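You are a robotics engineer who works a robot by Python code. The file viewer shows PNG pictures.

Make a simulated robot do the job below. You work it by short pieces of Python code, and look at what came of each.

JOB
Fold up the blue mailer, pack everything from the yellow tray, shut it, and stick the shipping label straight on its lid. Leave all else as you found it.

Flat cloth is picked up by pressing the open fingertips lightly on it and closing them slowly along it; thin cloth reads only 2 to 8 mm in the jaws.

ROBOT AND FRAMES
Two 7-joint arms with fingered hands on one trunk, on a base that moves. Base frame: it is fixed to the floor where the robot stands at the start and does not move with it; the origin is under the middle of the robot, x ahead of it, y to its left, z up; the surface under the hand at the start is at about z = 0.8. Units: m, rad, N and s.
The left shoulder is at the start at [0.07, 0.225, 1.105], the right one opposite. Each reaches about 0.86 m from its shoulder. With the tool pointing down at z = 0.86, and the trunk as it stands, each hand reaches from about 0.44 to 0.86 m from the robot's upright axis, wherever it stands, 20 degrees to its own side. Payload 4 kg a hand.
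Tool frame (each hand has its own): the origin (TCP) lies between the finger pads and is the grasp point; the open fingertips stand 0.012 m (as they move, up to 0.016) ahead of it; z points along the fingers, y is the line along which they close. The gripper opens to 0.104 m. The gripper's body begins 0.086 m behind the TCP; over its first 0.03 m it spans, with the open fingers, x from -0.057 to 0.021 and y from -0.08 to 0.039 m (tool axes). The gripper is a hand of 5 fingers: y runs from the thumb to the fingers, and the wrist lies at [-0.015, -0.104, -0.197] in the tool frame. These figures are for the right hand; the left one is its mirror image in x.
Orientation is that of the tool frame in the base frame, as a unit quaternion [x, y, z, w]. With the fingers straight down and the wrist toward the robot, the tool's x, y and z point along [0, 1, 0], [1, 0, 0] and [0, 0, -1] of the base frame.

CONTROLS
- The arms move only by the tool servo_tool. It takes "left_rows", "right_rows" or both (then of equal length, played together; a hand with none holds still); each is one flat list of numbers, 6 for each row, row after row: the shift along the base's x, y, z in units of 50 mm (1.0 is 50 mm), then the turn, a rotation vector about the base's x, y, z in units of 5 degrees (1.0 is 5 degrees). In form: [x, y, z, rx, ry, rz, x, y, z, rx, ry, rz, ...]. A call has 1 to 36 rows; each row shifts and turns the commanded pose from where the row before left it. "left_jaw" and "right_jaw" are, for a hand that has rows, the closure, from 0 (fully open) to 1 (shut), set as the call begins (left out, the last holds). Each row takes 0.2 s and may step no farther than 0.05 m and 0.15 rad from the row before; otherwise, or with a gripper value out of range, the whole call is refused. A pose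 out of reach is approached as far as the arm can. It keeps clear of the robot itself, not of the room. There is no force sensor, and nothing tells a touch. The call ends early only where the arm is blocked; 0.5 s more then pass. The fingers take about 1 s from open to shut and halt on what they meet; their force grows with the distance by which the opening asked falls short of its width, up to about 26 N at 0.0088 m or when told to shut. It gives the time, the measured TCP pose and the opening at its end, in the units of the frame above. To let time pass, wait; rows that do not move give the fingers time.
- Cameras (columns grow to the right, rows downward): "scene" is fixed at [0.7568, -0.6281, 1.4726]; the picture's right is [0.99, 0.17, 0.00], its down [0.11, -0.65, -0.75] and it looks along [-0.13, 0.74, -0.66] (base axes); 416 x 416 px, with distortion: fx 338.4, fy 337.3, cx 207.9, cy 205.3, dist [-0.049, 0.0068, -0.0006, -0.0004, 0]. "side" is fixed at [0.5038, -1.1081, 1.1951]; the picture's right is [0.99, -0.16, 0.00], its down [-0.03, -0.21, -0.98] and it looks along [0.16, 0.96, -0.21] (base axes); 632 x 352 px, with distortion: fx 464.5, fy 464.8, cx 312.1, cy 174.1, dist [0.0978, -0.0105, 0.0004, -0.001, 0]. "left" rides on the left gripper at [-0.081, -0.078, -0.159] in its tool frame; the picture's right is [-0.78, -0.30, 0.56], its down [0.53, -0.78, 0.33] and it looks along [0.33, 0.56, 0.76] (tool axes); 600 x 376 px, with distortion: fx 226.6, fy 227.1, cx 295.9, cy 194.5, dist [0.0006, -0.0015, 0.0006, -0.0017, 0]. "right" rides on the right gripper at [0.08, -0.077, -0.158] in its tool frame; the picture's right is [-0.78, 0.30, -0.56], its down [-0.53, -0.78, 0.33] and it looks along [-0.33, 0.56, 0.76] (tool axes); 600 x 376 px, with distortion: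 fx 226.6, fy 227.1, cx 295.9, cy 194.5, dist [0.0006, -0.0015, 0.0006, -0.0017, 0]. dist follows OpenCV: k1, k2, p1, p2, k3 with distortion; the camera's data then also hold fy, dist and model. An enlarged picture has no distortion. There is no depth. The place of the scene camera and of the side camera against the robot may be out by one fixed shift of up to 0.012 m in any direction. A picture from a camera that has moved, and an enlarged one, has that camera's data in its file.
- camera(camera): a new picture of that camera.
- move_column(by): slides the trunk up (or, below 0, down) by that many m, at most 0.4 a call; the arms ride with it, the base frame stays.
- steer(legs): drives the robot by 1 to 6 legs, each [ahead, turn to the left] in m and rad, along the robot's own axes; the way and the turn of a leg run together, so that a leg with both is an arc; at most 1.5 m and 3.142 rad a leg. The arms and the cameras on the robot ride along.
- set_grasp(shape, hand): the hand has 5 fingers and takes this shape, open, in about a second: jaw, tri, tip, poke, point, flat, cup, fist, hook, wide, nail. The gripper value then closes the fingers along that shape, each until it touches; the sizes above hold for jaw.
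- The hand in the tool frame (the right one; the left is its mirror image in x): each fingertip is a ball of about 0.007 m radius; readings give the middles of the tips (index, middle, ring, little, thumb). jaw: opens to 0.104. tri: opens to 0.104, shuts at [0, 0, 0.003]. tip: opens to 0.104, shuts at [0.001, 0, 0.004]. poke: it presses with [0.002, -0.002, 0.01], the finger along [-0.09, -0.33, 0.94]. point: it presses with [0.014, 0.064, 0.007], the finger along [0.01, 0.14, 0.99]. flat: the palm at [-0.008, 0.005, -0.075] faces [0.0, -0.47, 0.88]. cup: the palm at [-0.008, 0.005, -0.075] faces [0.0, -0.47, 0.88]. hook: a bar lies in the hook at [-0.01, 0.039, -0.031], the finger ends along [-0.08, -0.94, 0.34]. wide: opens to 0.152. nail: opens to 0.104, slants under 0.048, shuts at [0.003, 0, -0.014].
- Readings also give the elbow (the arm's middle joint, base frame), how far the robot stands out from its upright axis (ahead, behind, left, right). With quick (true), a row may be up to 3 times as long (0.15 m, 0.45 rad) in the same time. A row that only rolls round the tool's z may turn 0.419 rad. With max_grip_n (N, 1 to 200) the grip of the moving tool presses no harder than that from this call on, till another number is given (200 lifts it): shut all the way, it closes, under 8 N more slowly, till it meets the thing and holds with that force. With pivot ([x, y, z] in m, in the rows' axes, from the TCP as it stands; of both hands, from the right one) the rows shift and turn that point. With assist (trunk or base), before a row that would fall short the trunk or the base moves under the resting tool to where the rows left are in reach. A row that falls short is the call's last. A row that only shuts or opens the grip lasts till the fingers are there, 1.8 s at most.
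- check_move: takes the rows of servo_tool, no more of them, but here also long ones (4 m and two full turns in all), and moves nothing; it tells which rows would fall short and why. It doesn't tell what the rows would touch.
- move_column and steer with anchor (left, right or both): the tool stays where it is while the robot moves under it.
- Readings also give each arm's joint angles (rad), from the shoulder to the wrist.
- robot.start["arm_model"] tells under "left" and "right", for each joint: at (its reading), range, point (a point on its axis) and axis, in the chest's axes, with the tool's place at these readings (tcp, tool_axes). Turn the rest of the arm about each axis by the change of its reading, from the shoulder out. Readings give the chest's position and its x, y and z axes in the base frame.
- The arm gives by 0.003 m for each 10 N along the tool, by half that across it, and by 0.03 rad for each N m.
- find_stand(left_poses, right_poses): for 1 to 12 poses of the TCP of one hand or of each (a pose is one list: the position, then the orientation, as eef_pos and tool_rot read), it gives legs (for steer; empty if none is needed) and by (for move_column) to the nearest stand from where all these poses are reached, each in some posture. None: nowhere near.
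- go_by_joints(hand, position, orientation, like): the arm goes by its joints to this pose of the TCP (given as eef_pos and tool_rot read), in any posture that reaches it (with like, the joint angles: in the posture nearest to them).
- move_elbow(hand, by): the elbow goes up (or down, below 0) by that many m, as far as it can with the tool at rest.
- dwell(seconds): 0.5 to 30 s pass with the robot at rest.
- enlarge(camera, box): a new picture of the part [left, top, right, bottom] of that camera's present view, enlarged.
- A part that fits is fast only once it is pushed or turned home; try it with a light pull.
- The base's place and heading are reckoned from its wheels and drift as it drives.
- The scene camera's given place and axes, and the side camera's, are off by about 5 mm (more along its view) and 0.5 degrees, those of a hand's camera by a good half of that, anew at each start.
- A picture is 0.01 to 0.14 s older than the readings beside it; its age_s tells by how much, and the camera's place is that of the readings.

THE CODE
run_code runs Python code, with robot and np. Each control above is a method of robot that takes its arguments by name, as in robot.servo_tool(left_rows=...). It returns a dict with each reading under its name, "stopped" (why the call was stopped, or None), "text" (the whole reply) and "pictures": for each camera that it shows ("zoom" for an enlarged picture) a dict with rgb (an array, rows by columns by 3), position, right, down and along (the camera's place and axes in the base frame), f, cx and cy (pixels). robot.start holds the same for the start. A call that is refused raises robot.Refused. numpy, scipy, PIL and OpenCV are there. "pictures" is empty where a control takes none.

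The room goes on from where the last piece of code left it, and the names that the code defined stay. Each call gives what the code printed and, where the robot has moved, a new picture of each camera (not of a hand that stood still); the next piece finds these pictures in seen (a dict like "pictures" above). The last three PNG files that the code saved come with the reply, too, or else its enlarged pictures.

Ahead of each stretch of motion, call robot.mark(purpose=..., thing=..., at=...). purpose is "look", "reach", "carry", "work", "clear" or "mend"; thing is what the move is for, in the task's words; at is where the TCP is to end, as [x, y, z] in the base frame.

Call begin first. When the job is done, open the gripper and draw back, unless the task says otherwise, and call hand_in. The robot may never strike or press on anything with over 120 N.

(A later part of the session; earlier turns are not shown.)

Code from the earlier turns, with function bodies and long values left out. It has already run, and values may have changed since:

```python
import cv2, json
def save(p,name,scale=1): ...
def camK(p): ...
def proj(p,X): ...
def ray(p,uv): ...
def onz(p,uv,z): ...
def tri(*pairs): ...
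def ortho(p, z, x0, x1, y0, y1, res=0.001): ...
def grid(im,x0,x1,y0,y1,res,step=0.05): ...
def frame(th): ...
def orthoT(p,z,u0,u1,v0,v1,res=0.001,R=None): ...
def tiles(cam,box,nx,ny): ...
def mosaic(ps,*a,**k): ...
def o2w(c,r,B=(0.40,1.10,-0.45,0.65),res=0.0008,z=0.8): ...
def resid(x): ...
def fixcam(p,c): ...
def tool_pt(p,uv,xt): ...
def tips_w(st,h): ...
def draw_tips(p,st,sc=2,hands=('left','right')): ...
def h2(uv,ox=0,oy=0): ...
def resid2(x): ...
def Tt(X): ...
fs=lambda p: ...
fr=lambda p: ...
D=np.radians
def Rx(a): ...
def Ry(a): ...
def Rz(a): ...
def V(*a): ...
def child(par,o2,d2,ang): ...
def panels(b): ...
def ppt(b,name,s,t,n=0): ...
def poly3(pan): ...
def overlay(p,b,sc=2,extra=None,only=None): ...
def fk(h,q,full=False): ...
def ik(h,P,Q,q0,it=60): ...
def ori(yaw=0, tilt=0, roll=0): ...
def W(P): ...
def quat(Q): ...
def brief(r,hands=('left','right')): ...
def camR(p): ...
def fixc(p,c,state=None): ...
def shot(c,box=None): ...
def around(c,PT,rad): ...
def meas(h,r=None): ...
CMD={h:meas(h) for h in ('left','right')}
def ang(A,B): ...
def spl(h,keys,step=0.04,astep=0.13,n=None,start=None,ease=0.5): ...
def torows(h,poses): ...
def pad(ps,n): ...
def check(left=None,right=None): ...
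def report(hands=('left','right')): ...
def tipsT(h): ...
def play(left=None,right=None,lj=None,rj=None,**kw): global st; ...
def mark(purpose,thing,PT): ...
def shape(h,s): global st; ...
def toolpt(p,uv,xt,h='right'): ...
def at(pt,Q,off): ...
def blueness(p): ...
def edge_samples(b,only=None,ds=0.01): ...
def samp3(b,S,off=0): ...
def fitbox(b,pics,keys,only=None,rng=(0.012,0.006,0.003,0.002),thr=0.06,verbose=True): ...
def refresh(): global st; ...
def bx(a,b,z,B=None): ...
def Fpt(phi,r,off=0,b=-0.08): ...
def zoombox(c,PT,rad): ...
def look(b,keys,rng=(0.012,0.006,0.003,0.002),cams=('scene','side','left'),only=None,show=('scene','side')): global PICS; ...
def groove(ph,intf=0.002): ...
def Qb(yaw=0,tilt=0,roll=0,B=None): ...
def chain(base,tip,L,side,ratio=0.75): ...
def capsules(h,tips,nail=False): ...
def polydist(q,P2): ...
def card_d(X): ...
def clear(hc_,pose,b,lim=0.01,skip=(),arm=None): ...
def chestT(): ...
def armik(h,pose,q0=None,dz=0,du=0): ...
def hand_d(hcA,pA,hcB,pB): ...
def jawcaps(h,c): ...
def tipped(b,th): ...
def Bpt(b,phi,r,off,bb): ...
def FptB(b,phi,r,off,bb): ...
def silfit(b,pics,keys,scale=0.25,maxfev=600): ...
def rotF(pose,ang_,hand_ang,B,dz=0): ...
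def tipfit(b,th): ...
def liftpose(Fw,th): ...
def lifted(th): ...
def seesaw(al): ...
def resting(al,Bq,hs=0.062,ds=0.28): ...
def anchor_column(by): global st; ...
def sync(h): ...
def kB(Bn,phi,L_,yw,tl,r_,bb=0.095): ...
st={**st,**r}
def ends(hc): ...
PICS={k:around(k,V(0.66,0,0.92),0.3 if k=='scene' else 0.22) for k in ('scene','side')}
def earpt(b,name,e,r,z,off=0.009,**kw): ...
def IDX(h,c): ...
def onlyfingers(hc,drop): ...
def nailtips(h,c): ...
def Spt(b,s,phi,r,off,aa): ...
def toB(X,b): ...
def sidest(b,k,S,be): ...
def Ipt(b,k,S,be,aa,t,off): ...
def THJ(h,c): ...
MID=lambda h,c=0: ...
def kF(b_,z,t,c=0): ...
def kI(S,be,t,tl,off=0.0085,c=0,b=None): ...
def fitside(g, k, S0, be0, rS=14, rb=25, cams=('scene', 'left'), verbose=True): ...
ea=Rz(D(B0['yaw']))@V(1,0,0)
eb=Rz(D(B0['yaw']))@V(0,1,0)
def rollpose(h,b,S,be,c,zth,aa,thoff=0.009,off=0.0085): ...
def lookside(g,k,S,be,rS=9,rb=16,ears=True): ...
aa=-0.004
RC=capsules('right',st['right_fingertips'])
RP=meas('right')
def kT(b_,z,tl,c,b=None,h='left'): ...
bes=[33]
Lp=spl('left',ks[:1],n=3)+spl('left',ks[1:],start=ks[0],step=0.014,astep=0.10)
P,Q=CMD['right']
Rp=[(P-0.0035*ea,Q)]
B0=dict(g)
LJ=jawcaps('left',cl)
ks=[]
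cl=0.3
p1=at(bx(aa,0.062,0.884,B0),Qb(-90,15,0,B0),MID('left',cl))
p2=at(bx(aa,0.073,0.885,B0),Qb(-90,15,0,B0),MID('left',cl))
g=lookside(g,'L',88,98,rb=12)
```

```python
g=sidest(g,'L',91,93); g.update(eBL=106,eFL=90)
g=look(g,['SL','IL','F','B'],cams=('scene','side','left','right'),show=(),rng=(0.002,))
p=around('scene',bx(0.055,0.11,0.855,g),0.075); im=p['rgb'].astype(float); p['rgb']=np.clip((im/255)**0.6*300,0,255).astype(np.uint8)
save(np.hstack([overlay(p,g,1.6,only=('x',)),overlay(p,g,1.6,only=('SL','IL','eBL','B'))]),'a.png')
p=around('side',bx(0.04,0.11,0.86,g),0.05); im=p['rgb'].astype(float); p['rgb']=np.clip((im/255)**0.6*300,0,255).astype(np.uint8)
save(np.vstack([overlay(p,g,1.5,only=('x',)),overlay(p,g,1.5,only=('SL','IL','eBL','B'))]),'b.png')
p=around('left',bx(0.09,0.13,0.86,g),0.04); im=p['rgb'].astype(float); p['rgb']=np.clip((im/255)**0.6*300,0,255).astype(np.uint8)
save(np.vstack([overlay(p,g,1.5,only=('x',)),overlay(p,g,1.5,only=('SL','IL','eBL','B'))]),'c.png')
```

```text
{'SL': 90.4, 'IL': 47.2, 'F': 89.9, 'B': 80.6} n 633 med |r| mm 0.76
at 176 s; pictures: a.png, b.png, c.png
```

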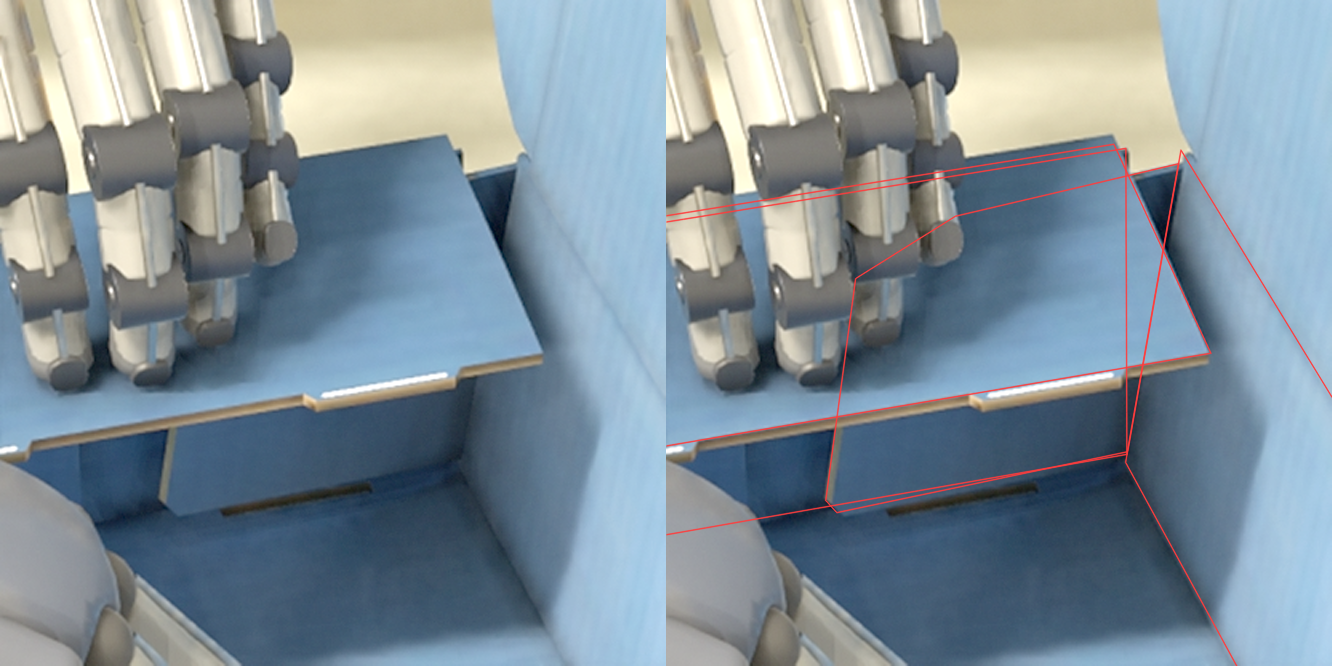

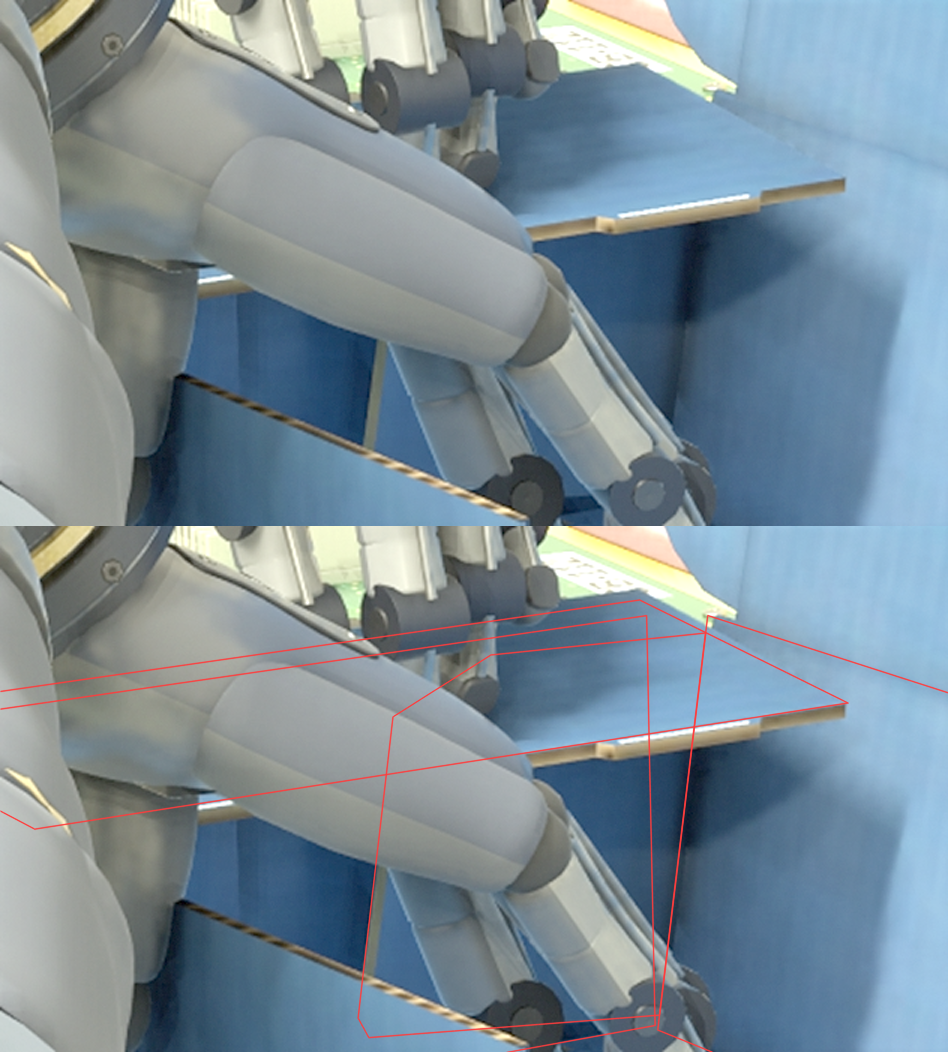

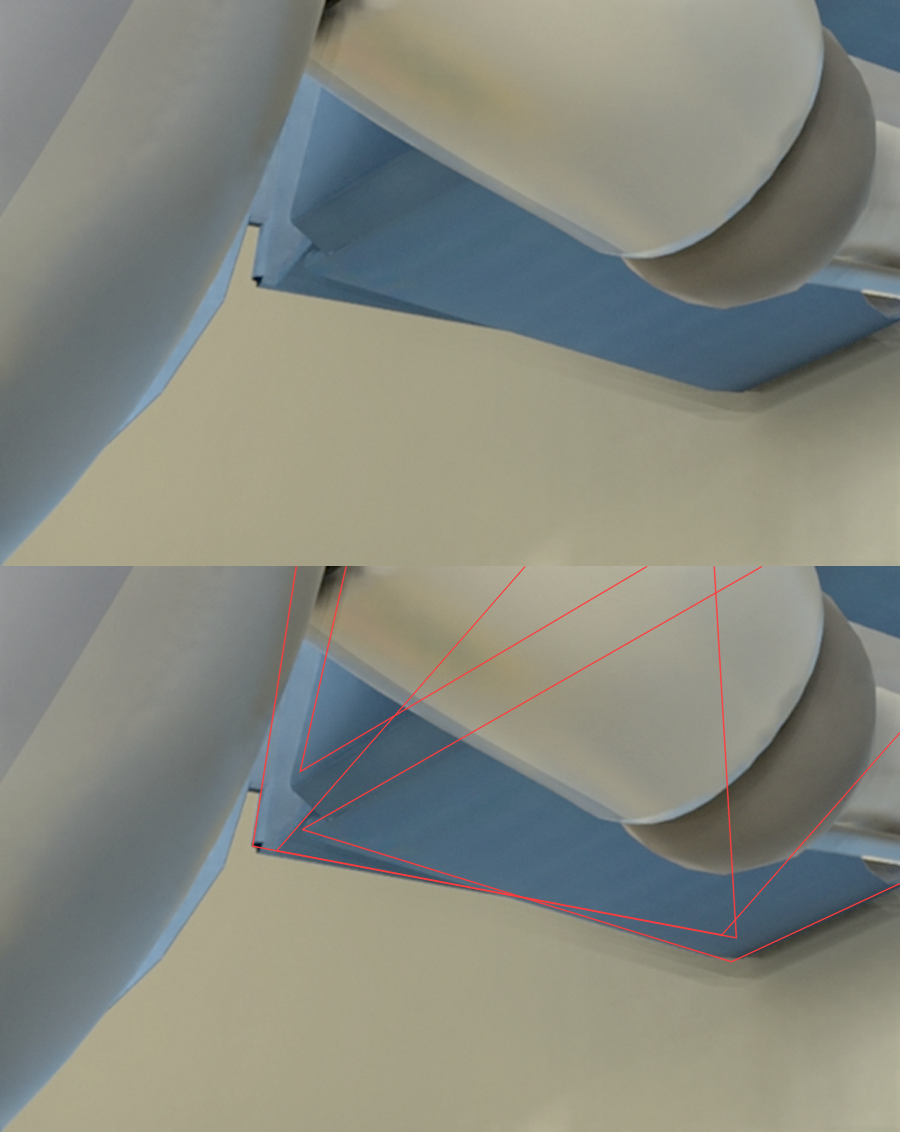

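```python
B0=dict(g); RO=jawcaps('right',0)
def flap(b,k,out,up,off):
    (o,e1,e2,n),_=panels(b)['d'+k]; return o+up*e1+out*e2-off*n
IR=IDX('right',0)
for yw,tl,rl in ((10,20,0),(10,15,40),(10,10,60),(15,0,80)):
    Q=Qb(yw,tl,rl,B0); print(yw,tl,rl,np.round(Q[:,2],2))
    for Bv,off in ((80.6,0.022),(90,0.010)):
        b=dict(B0,B=Bv); p=at(flap(b,'R',0.052,0.115,off),Q,MID('right')); q,er,arm=armik('right',p)
        print('   ',np.round(toB(p[0],B0),3),round(er,4),np.round(q,2),np.round(arm,2).tolist(),clear(RO,p,b,0.02,arm=arm))
```

```text
10 20 0 [ 0.33  0.1  -0.94]
    [ 0.089 -0.174  0.976] 0.0 [ 0.92  0.78 -0.84  1.93  0.63 -1.1   0.66] [[0.36, -0.45, 1.02], [0.55, -0.23, 1.13]] ['dR/idx1 -8', 'dR/idx2 -6']
    [ 0.045 -0.174  0.983] 0.0 [ 0.88  0.88 -0.83  2.1   0.63 -1.15  0.74] [[0.33, -0.47, 1.03], [0.51, -0.23, 1.13]] ['dR/mid1 -9', 'dR/idx2 -8']
10 15 40 [ 0.07  0.67 -0.74]
    [ 0.087 -0.169  0.991] 0.0 [ 0.75  0.78 -0.56  1.72  1.28 -0.91  0.56] [[0.33, -0.45, 1.0], [0.59, -0.32, 1.11]] ['dR/idx1 -9', 'dR/idx2 -3']
    [ 0.043 -0.169  0.998] 0.0 [ 0.66  0.89 -0.51  1.89  1.28 -0.89  0.66] [[0.3, -0.47, 1.0], [0.55, -0.32, 1.11]] ['dR/idx2 -8', 'dR/idx1 -7']
10 10 60 [-0.08  0.87 -0.49]
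    [ 0.087 -0.174  0.999] 0.0 [ 0.67  0.67 -0.36  1.53  1.61 -1.    0.4 ] [[0.33, -0.42, 0.97], [0.62, -0.36, 1.07]] ['dR/idx1 -8', 'dR/idx0 -1']
    [ 0.043 -0.174  1.006] 0.0 [ 0.55  0.77 -0.32  1.72  1.63 -0.96  0.48] [[0.3, -0.45, 0.97], [0.57, -0.36, 1.08]] ['dR/idx1 -9', 'dR/idx2 -8']
15 0 80 [-0.36  0.92 -0.17]
    [ 0.091 -0.192  1.004] 0.0 [ 0.79  0.47 -0.21  1.03  1.88 -1.41  0.15] [[0.38, -0.37, 0.97], [0.68, -0.4, 1.02]] ['dR/idx1 5', 'dR/idx2 7']
    [ 0.047 -0.192  1.011] 0.0 [ 0.64  0.55 -0.16  1.29  1.91 -1.37  0.26] [[0.34, -0.39, 0.95], [0.64, -0.41, 1.03]] ['dR/idx1 -3', 'dR/idx2 -2']
at 176 s; pictures: none, as the robot has not moved
```

```python
cr=0.42; RJ=jawcaps('right',cr); Qh=Qb(0,2,58,B0); P,Q=CMD['right']
hook=lambda Bv,out,off: at(flap(dict(B0,B=Bv,L=-2),'R',out,0.108,off),Qh,MID('right',cr))
R1=spl('right',[(P+V(0,0,0.03)-0.002*ea,Q),(P+V(0,0,0.095)-0.01*eb+0.004*ea,Qb(0,0,4,B0))],step=0.035)
R2=spl('right',[(bx(-0.025,-0.12,0.955,B0),Qb(0,2,28,B0)),(bx(0.06,-0.225,1.0,B0),Qb(0,2,54,B0)),hook(80.6,0.095,0.03),hook(80.6,0.05,0.024)],start=R1[-1],step=0.04)
R3=spl('right',[hook(90.5,0.05,0.0085)],start=R2[-1],n=5)
for p in R1: print(np.round(toB(p[0],B0),3),clear(RO,p,B0,0.008,skip=('floor','table')))
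for p in R2: print(np.round(toB(p[0],B0),3),clear(RJ,p,B0,0.012,arm=armik('right',p)[2]))
print(clear(RJ,R3[-1],dict(B0,B=90,L=-2),0.012),np.round(armik('right',R3[-1])[0],2))
check(right=R1+R2+R3)
```

```text
[-0.074 -0.015  0.828] ['F/th0 6']
[-0.073 -0.016  0.854] []
[-0.071 -0.02   0.88 ] []
[-0.068 -0.025  0.902] []
[-0.061 -0.046  0.914] []
[-0.052 -0.069  0.928] []
[-0.04  -0.094  0.942] []
[-0.025 -0.121  0.955] []
[-0.007 -0.154  0.971] []
[ 0.014 -0.189  0.986] []
[ 0.039 -0.216  0.997] []
[ 0.069 -0.225  1.   ] []
[ 0.11  -0.22   0.995] []
[ 0.117 -0.202  0.995] []
[ 0.11  -0.169  0.996] ['dR/idx0 12']
['dR/idx2 -2', 'dR/mid2 -2'] [ 0.63  0.75 -0.38  1.69  1.5  -1.    0.62]
check(20 rows): every row is in reach
at 176 s; pictures: scene, side
```

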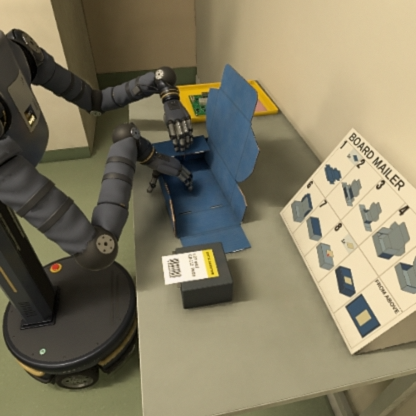

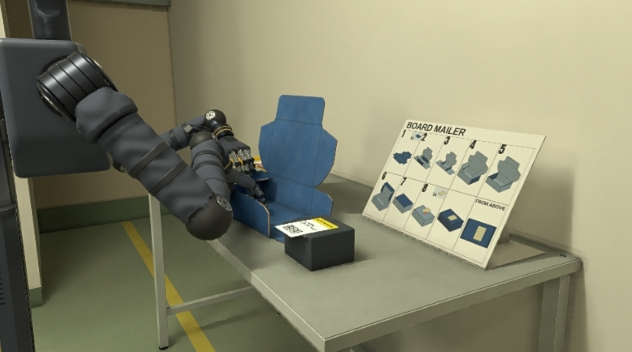

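```python
cl=0.37
pL=at(bx(aa,0.0630,0.888,B0),Qb(-90,15.5,0,B0),MID('left',cl)); print(toB(pL[0]+pL[1]@THJ('left',cl),B0))
mark('mend','blue mailer: pull back wall upright by lid flap',R3[-1][0])
play(left=spl('left',[pL],n=2),lj=cl)
play(right=R1)
play(right=R2+R3,rj=cr); report()
g=dict(B0); g.update(B=89,eBL=92); g=lookside(g,'L',91,96,rS=3,rb=10)
print(toB(ppt(g,'IL',0,0.0808),g)); print([np.round(toB(x,g),3) for x in tipsT('left')])
```

```text
[-0.015       0.14102712  0.86805268]
t 182.2 stopped None chest z 1.1613
  left T [0.5703 0.0972 0.8812] err mm [ 0.8 -0.8 -0. ] rot deg [ 0.1 -0.1 -0. ] gap 0.0652 q [0.534, 0.527, -0.429, 1.791, 1.433, -1.407, -0.813] elb [0.32 0.38 0.92]
    tips tool [[-0.0061, 0.038, 0.004], [0.0109, 0.0402, 0.004], [0.0273, 0.0348, 0.0002], [0.0425, 0.036, -0.0132], [0.0002, -0.0401, 0.003]]
  right T [ 0.6779 -0.1623  1.0047] err mm [0.2 0.6 1.2] rot deg [-0.1  0.1 -1.1] gap 0.0595 q [0.585, 0.634, -0.23, 1.709, 1.386, -1.121, 0.634] elb [ 0.32 -0.41  0.95]
    tips tool [[0.0063, 0.0373, 0.0038], [-0.0111, 0.0362, 0.0042], [-0.0283, 0.0382, -0.0002], [-0.0431, 0.0409, -0.0121], [0.0005, -0.0384, 0.0032]]
{'F': 93.0, 'B': 86.7, 'L': 2.8} n 249 med |r| mm 0.80
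[(np.float64(0.0497), np.float64(89.5), np.float64(102.0)), (np.float64(0.0497), np.float64(88.0), np.float64(104.0)), (np.float64(0.049), np.float64(91.0), np.float64(98.0))]
{'u': 0.5956, 'v': -0.0025, 'yaw': 6.5, 'SL': 86.4, 'IL': 52.6, 'F': 93.3, 'B': 86.7, 'L': 2.6} n 623 med |r| mm 0.88
S 86.4 beta 103.6
[5.91966479e-17 5.43495278e-02 8.75300193e-01]
[array([-0.02 ,  0.064,  0.887]), array([-0.003,  0.062,  0.888]), array([0.014, 0.068, 0.89 ]), array([0.029, 0.071, 0.904]), array([-0.014,  0.14 ,  0.868])]
at 182 s; pictures: scene, right, left, side, a.png, b.png, c.png
```

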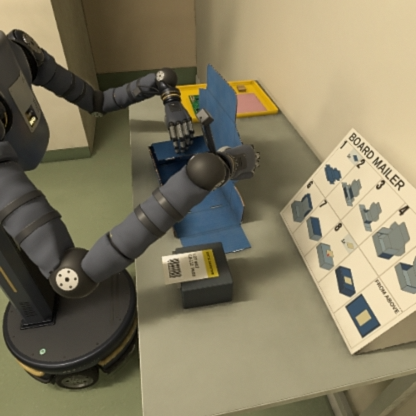

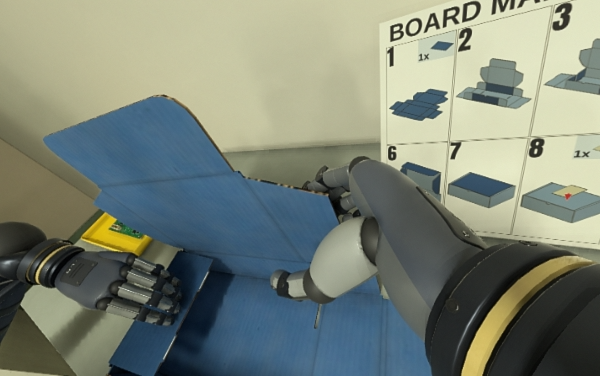

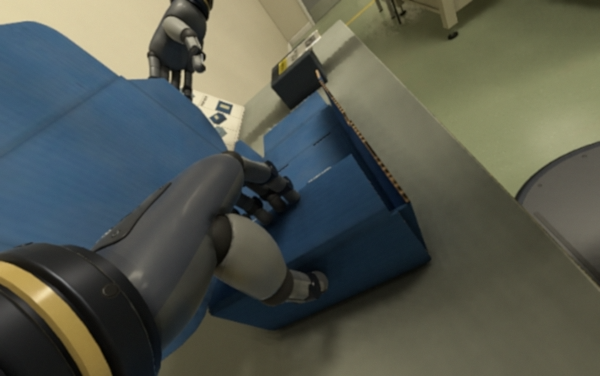

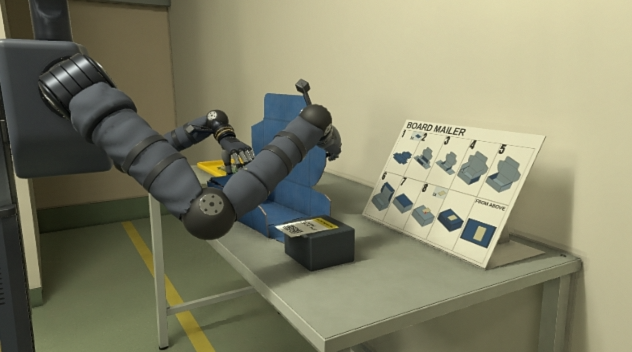

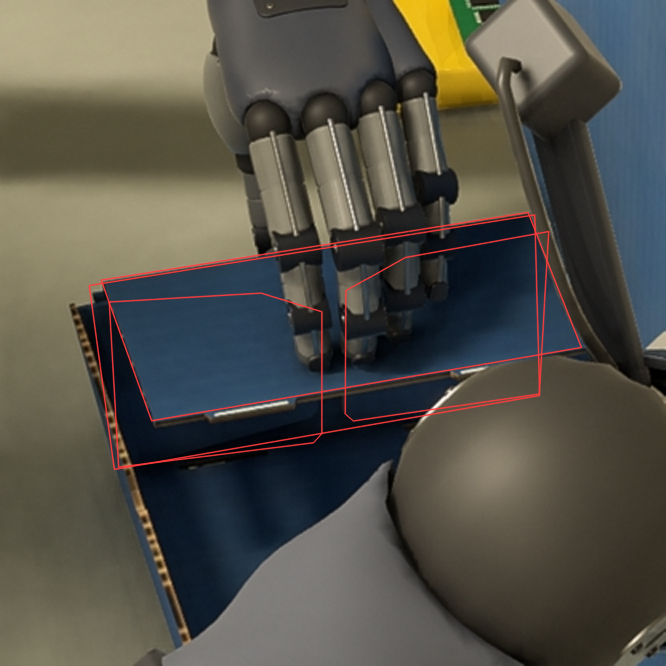

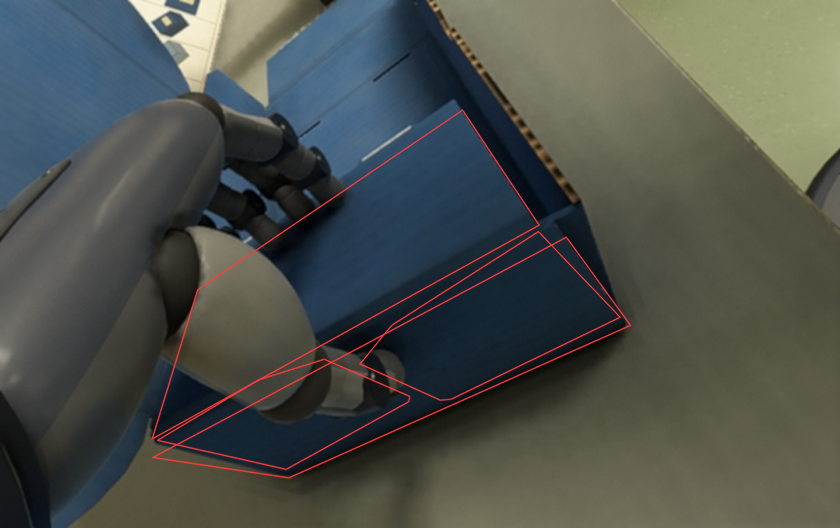

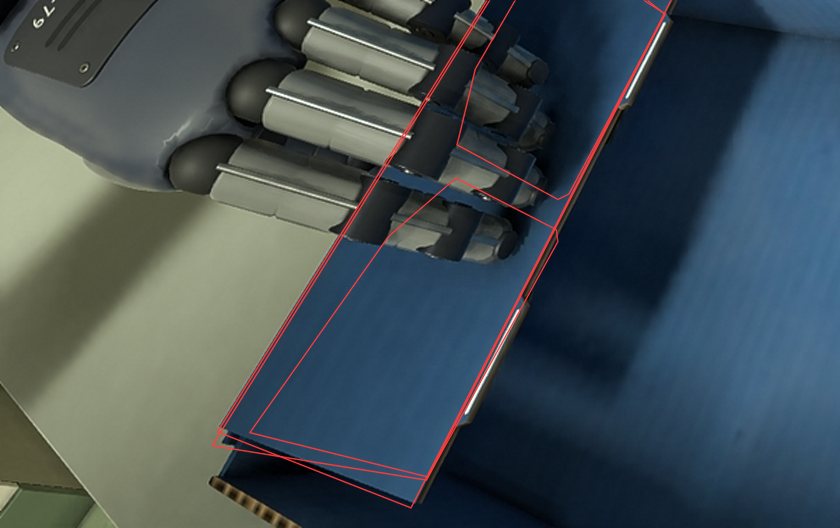

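```python
B0=dict(g); B0.update(F=82.5,u=0.596,v=-0.0024,yaw=6.45); cl=0.42; ks=[]
for S,be,z in ((86,109,0.862),(85,120,0.856)):
    p,t,tl=rollpose('left',B0,S,be,cl,z,aa); ks.append(p); print(be,round(t,4),round(tl,1),np.round(toB(p[0]+p[1]@MID('left',cl),B0),3))
mark('work','blue mailer: roll left inner wall down',ks[-1][0]); play(left=spl('left',ks,n=4),lj=cl); report(('left',))
def raw(c,PT,rad,name,sc=1.5,gam=0.6):
    p=around(c,PT,rad); im=p['rgb'].astype(float); p['rgb']=np.clip((im/255)**gam*290,0,255).astype(np.uint8); return p
def views(g,k,only=None):
    s=1 if k=='L' else -1; o=only or ('S'+k,'I'+k,'F')
    save(overlay(raw('scene',bx(0,0.11*s,0.86,g),0.13,''),g,1.6,only=o),'a.png')
    save(overlay(raw('left',bx(-0.04,0.11*s,0.87,g),0.09,''),g,1.4,only=o),'b.png'); save(overlay(raw('right',bx(-0.02,0.11*s,0.85,g),0.10,''),g,1.4,only=o),'c.png')
g=sidest(B0,'L',86,119); views(g,'L'); print([np.round(toB(x,g),3) for x in tipsT('left')])
```

```text
109 0.0599 16.9 [-0.004  0.074  0.882]
120 0.0647 11.6 [-0.004  0.073  0.869]
t 183.5 stopped None chest z 1.1613
  left T [0.5711 0.1044 0.8664] err mm [ 2.4 -1.2  1.1] rot deg [0.  0.1 0.1] gap 0.0433 q [0.545, 0.538, -0.464, 1.782, 1.388, -1.422, -0.801] elb [0.32 0.39 0.92]
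    tips tool [[-0.0063, 0.0279, 0.0046], [0.0112, 0.0303, 0.0039], [0.0273, 0.0252, 0.0001], [0.0411, 0.0265, -0.0137], [-0.0004, -0.0302, 0.0029]]
[array([-0.019,  0.081,  0.867]), array([-0.001,  0.078,  0.869]), array([0.015, 0.084, 0.871]), array([0.028, 0.086, 0.885]), array([-0.013,  0.138,  0.858])]
at 183 s; pictures: scene, left, side, a.png, b.png, c.png
```

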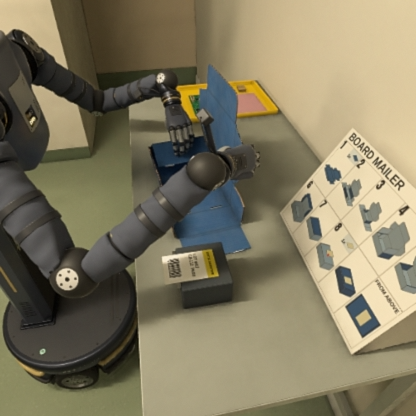

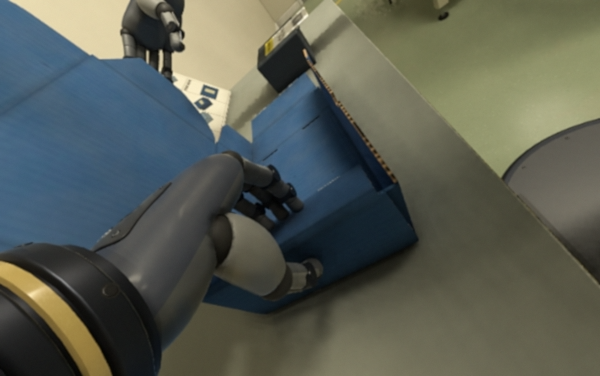

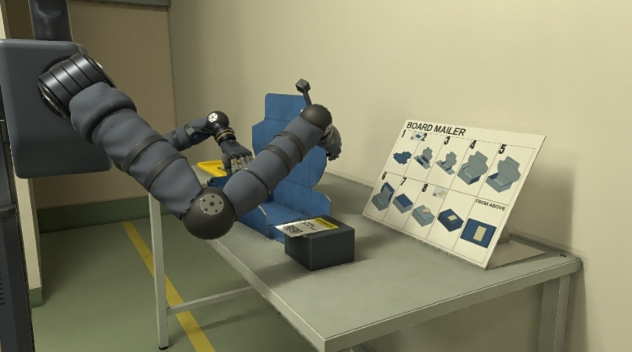

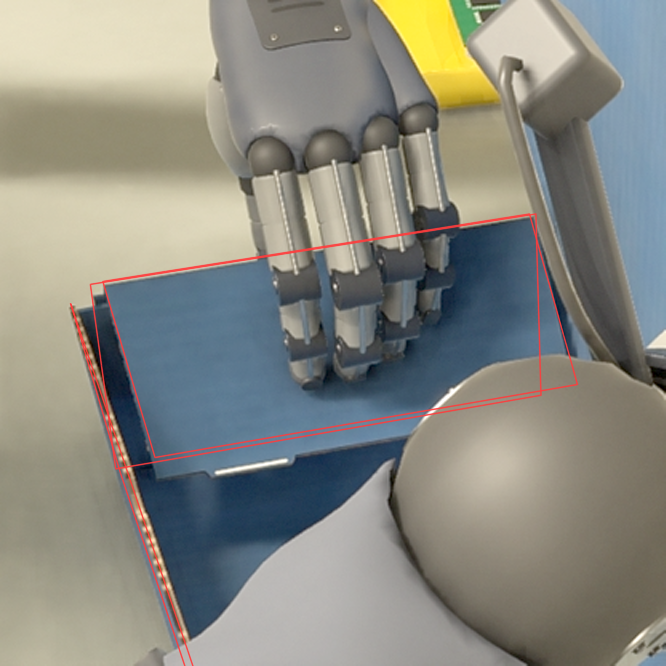

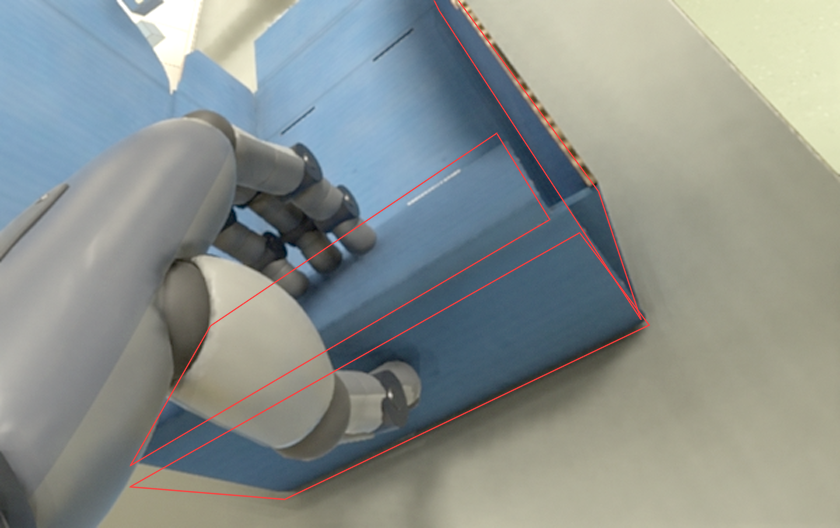

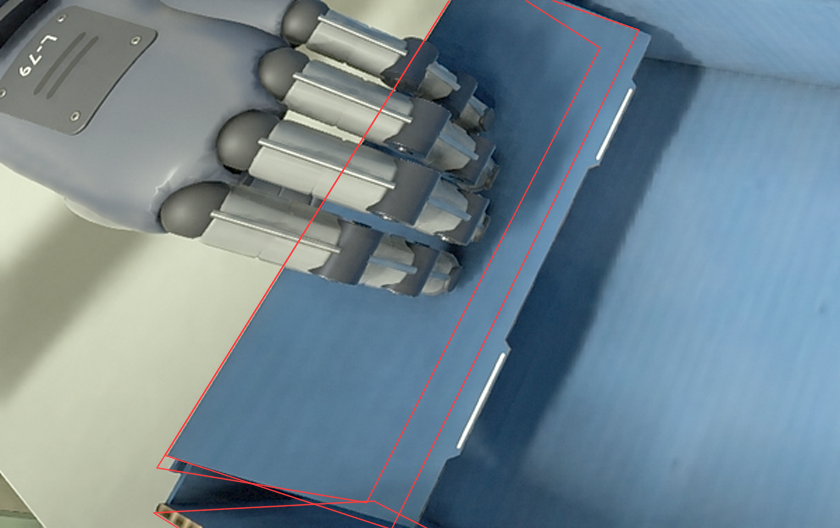

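```python
def kS(b_,z,tl,b=None,h='left'):
    s=1 if h=='left' else -1; return (bx(aa-0.011,s*b_,z,b or B0),Qb(-90*s,tl,0,b or B0))
print(toB(CMD['left'][0],B0))
ks=[kS(0.113,0.857,8),kS(0.120,0.847,4)]
mark('work','blue mailer: press left inner wall toward slots',ks[-1][0]); play(left=spl('left',ks,n=4)); report(('left',))
print([np.round(toB(x,g),3) for x in tipsT('left')])
g=sidest(B0,'L',87,146); views(g,'L')
```

```text
[-0.015       0.1103417   0.86526592]
t 184.8 stopped None chest z 1.1613
  left T [0.5691 0.1119 0.8481] err mm [ 1.5 -3.3  1.1] rot deg [-0.2 -0.3 -0. ] gap 0.0615 q [0.576, 0.543, -0.532, 1.778, 1.299, -1.461, -0.764] elb [0.33 0.39 0.93]
    tips tool [[-0.0062, 0.04, 0.0042], [0.0114, 0.0383, 0.0042], [0.0284, 0.0388, -0.001], [0.043, 0.0402, -0.0122], [0.0002, -0.0388, 0.0025]]
[array([-0.02 ,  0.076,  0.847]), array([-0.002,  0.078,  0.847]), array([0.014, 0.078, 0.852]), array([0.029, 0.077, 0.863]), array([-0.014,  0.155,  0.843])]
at 185 s; pictures: scene, left, side, a.png, b.png, c.png
```

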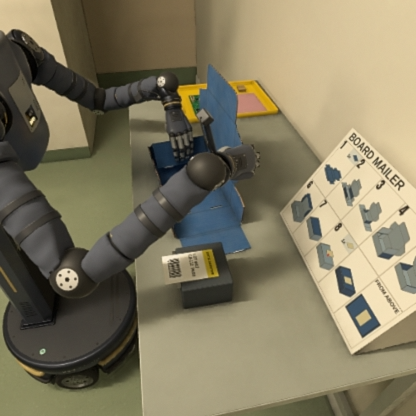

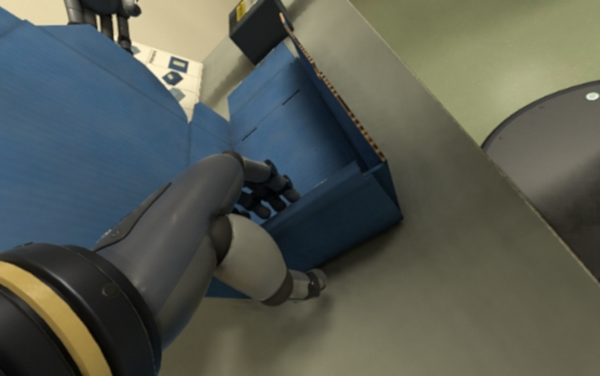

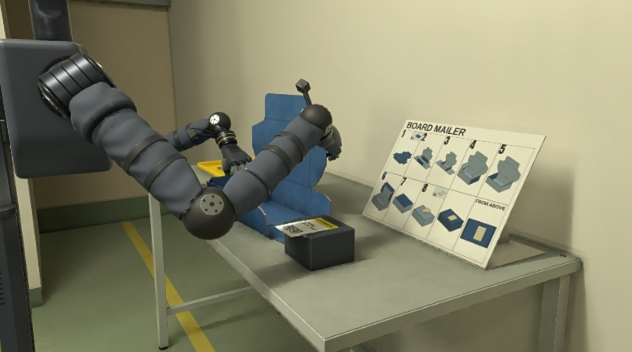

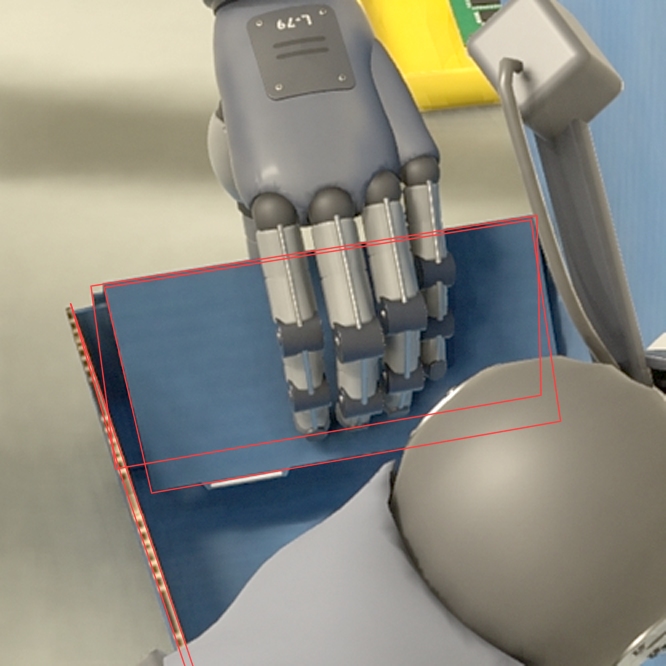

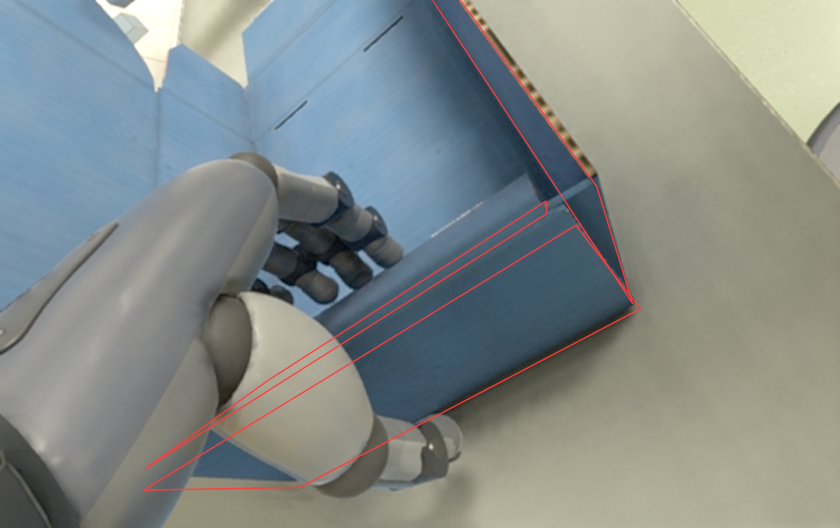

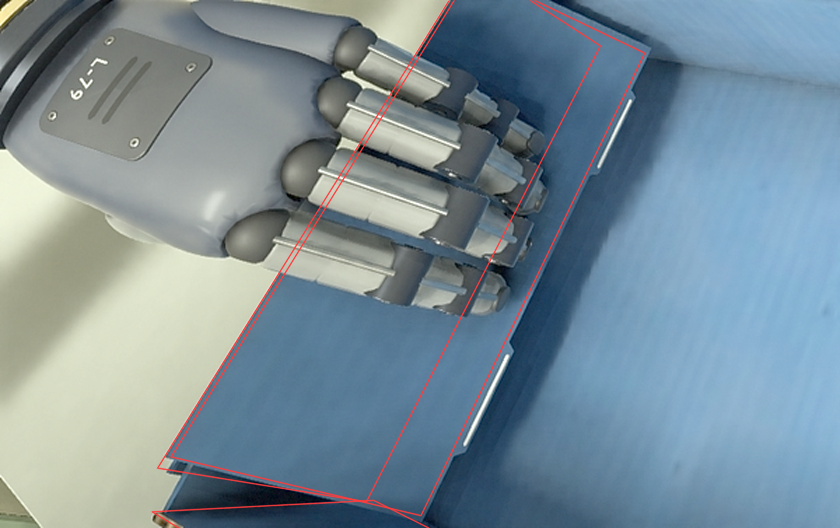

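```python
ks=[kS(0.128,0.837,1)]
mark('work','blue mailer: press left inner wall out against ears',kS(0.131,0.83,0)[0]); play(left=spl('left',ks,n=3),lj=0.66,max_grip_n=14); report(('left',))
print([np.round(toB(x,g),3) for x in tipsT('left')])
g=sidest(B0,'L',90,162); views(g,'L')
```

```text
t 185.8 stopped None chest z 1.1619
  left T [0.5687 0.12   0.8403] err mm [ 2.  -3.1  3.3] rot deg [-0.3 -0.2 -0.2] gap 0.0485 q [0.581, 0.552, -0.553, 1.772, 1.274, -1.475, -0.766] elb [0.33 0.39 0.93]
    tips tool [[-0.0057, 0.0348, 0.004], [0.0112, 0.0336, 0.0045], [0.0281, 0.0337, 0.0001], [0.0428, 0.0312, -0.0122], [-0.0001, -0.0277, 0.0037]]
[array([-0.019,  0.09 ,  0.837]), array([-0.002,  0.091,  0.837]), array([0.015, 0.091, 0.841]), array([0.029, 0.094, 0.853]), array([-0.013,  0.152,  0.836])]
at 186 s; pictures: scene, left, side, a.png, b.png, c.png
```

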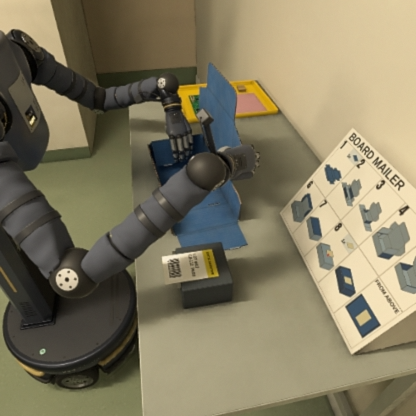

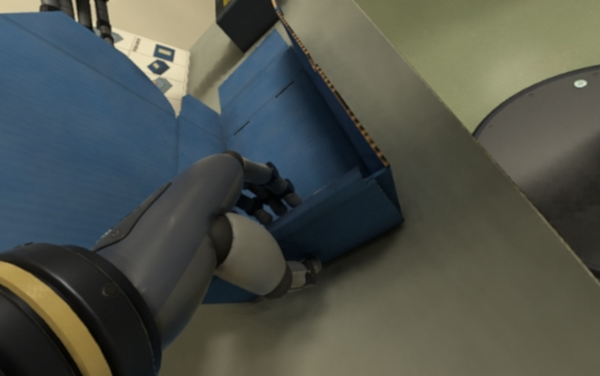

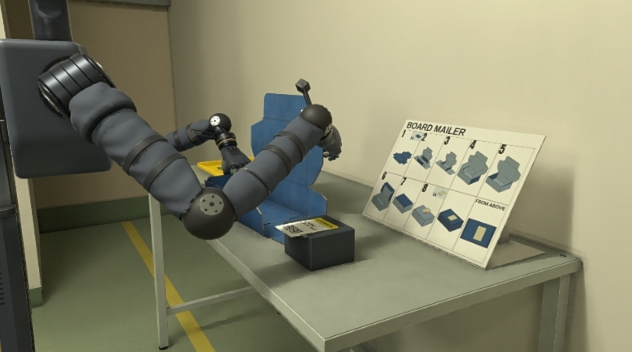

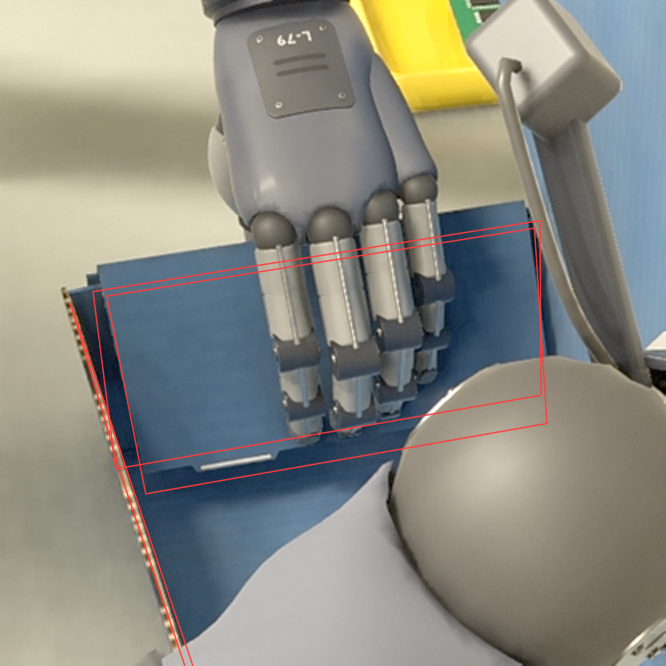

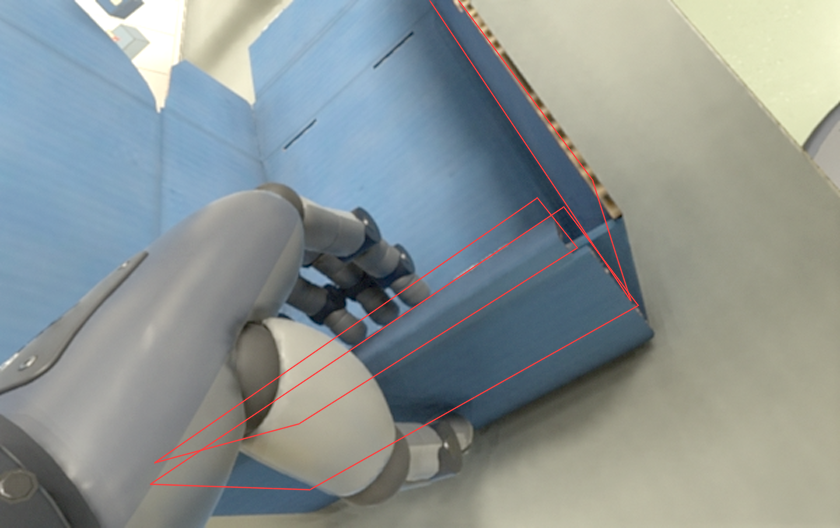

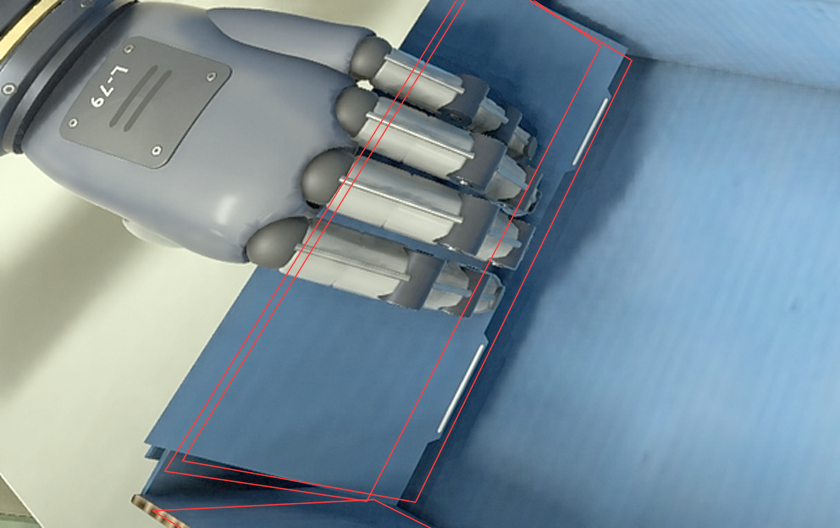

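```python
g=sidest(B0,'L',91,138); g.update(v=0.008,u=0.594,F=82.5,B=87,eFL=92,eBL=90)
g=look(g,['u','v','yaw','F','B','L'],cams=('scene','side','left','right'),show=(),rng=(0.008,0.004,0.002),only=('floor','F','B','L','T','dR','dL','SR','IR','eFR','eBR'))
g=look(g,['SL','IL'],cams=('scene','left','right'),show=(),rng=(0.004,0.002))
c=bx(-0.088,0.125,0.878,g); ims=[]
for cam in ('scene','left','right'):
    p=raw(cam,c,0.022,''); a=overlay(p,g,1,only=('x',)); b=overlay(p,g,1,only=('SL','bL','IL','eFL','F'))
    H=400; a=cv2.resize(a,(int(a.shape[1]*H/a.shape[0]),H)); b=cv2.resize(b,(a.shape[1],H)); ims.append(np.hstack([a,b]))
for n,i in zip('abc',ims): save(i,n+'.png')
```

```text
{'u': 0.593, 'v': 0.0076, 'yaw': 5.8, 'F': 82.9, 'B': 87.3, 'L': 0.6} n 392 med |r| mm 0.79
{'SL': 86.1, 'IL': 72.3} n 392 med |r| mm 0.84
at 186 s; pictures: a.png, b.png, c.png
```

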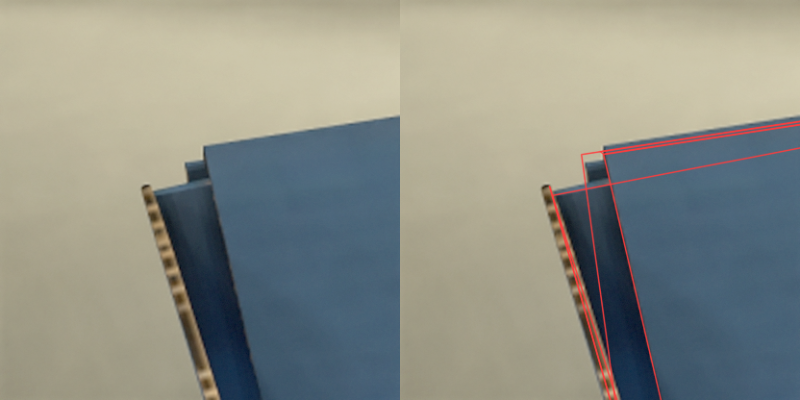

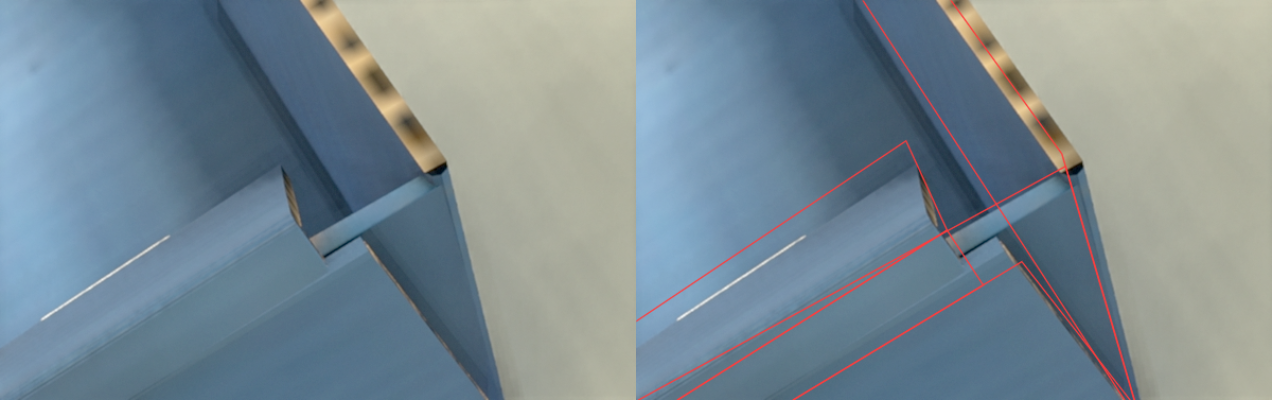

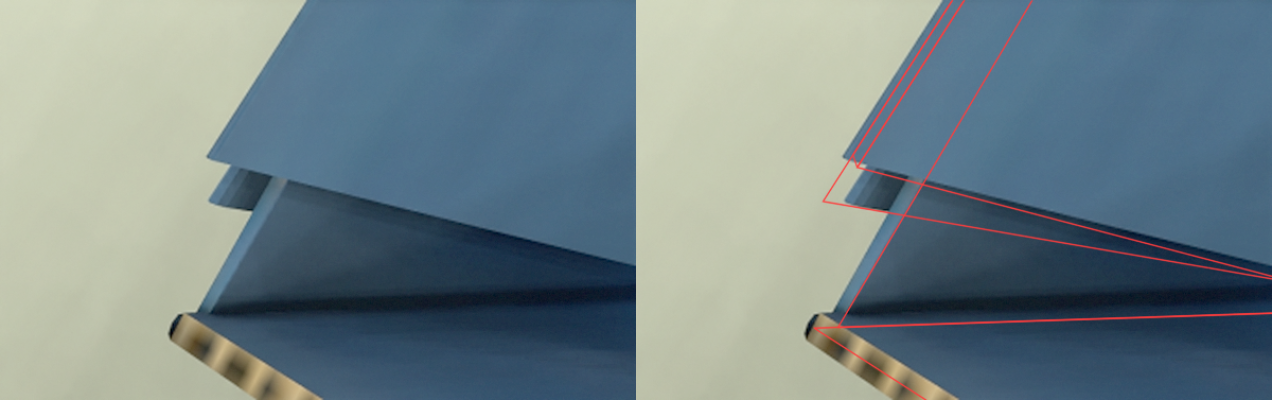

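```python
B0=dict(g); B0=sidest(B0,'L',90,138); ea=Rz(D(B0['yaw']))@V(1,0,0); eb=Rz(D(B0['yaw']))@V(0,1,0)
P,Q=CMD['right']; pr=(P+0.026*ea-0.048*Q[:,2],Q)
mark('mend','blue mailer: right ears, to hold both walls upright',pr[0])
PL,QL=CMD['left']
play(right=spl('right',[(P+0.024*ea-0.01*Q[:,2],Q),pr],n=4),left=[(PL+V(0,0,-0.0035),QL)])
shape('right','wide'); report()
WIDE=np.array(st['right_fingertips'])
g=look(dict(B0,B=83),['u','v','yaw','F','B','L','eFR','eBR'],cams=('scene','side','left','right'),show=('scene','side'),rng=(0.008,0.004,0.002),only=('floor','F','B','L','T','dR','dL','SR','IR','eFR','eBR'))
save(draw_tips(PICS['right'],st) if False else PICS['right']['rgb'],'c.png',2)
```

```text
t 188.5 stopped None chest z 1.1619
  left T [0.5673 0.1193 0.8375] err mm [ 0.6 -3.8  4. ] rot deg [-0.3 -0.3 -0. ] gap 0.0479 q [0.579, 0.55, -0.557, 1.768, 1.271, -1.471, -0.768] elb [0.32 0.39 0.93]
    tips tool [[-0.0064, 0.0328, 0.0044], [0.0111, 0.0342, 0.0028], [0.0281, 0.0321, -0.0003], [0.0428, 0.0312, -0.0122], [-0.0001, -0.0277, 0.0037]]
  right T [ 0.7079 -0.1995  1.0294] err mm [1.4 1.3 0.5] rot deg [-0.1  0.  -1. ] gap 0.1506 q [0.712, 0.641, -0.22, 1.536, 1.457, -1.194, 0.541] elb [ 0.35 -0.42  0.97]
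    tips tool [[0.0055, 0.0824, -0.0135], [-0.0112, 0.08, -0.0102], [-0.0282, 0.0796, -0.0133], [-0.0451, 0.0749, -0.0352], [0.0003, -0.0833, -0.0137]]
{'u': 0.5932, 'v': 0.0085, 'yaw': 5.9, 'F': 83.3, 'B': 83.5, 'L': -0.4, 'eFR': -6.1, 'eBR': -1.7} n 408 med |r| mm 0.65
at 189 s; pictures: scene, right, side, a.png, b.png, c.png
```

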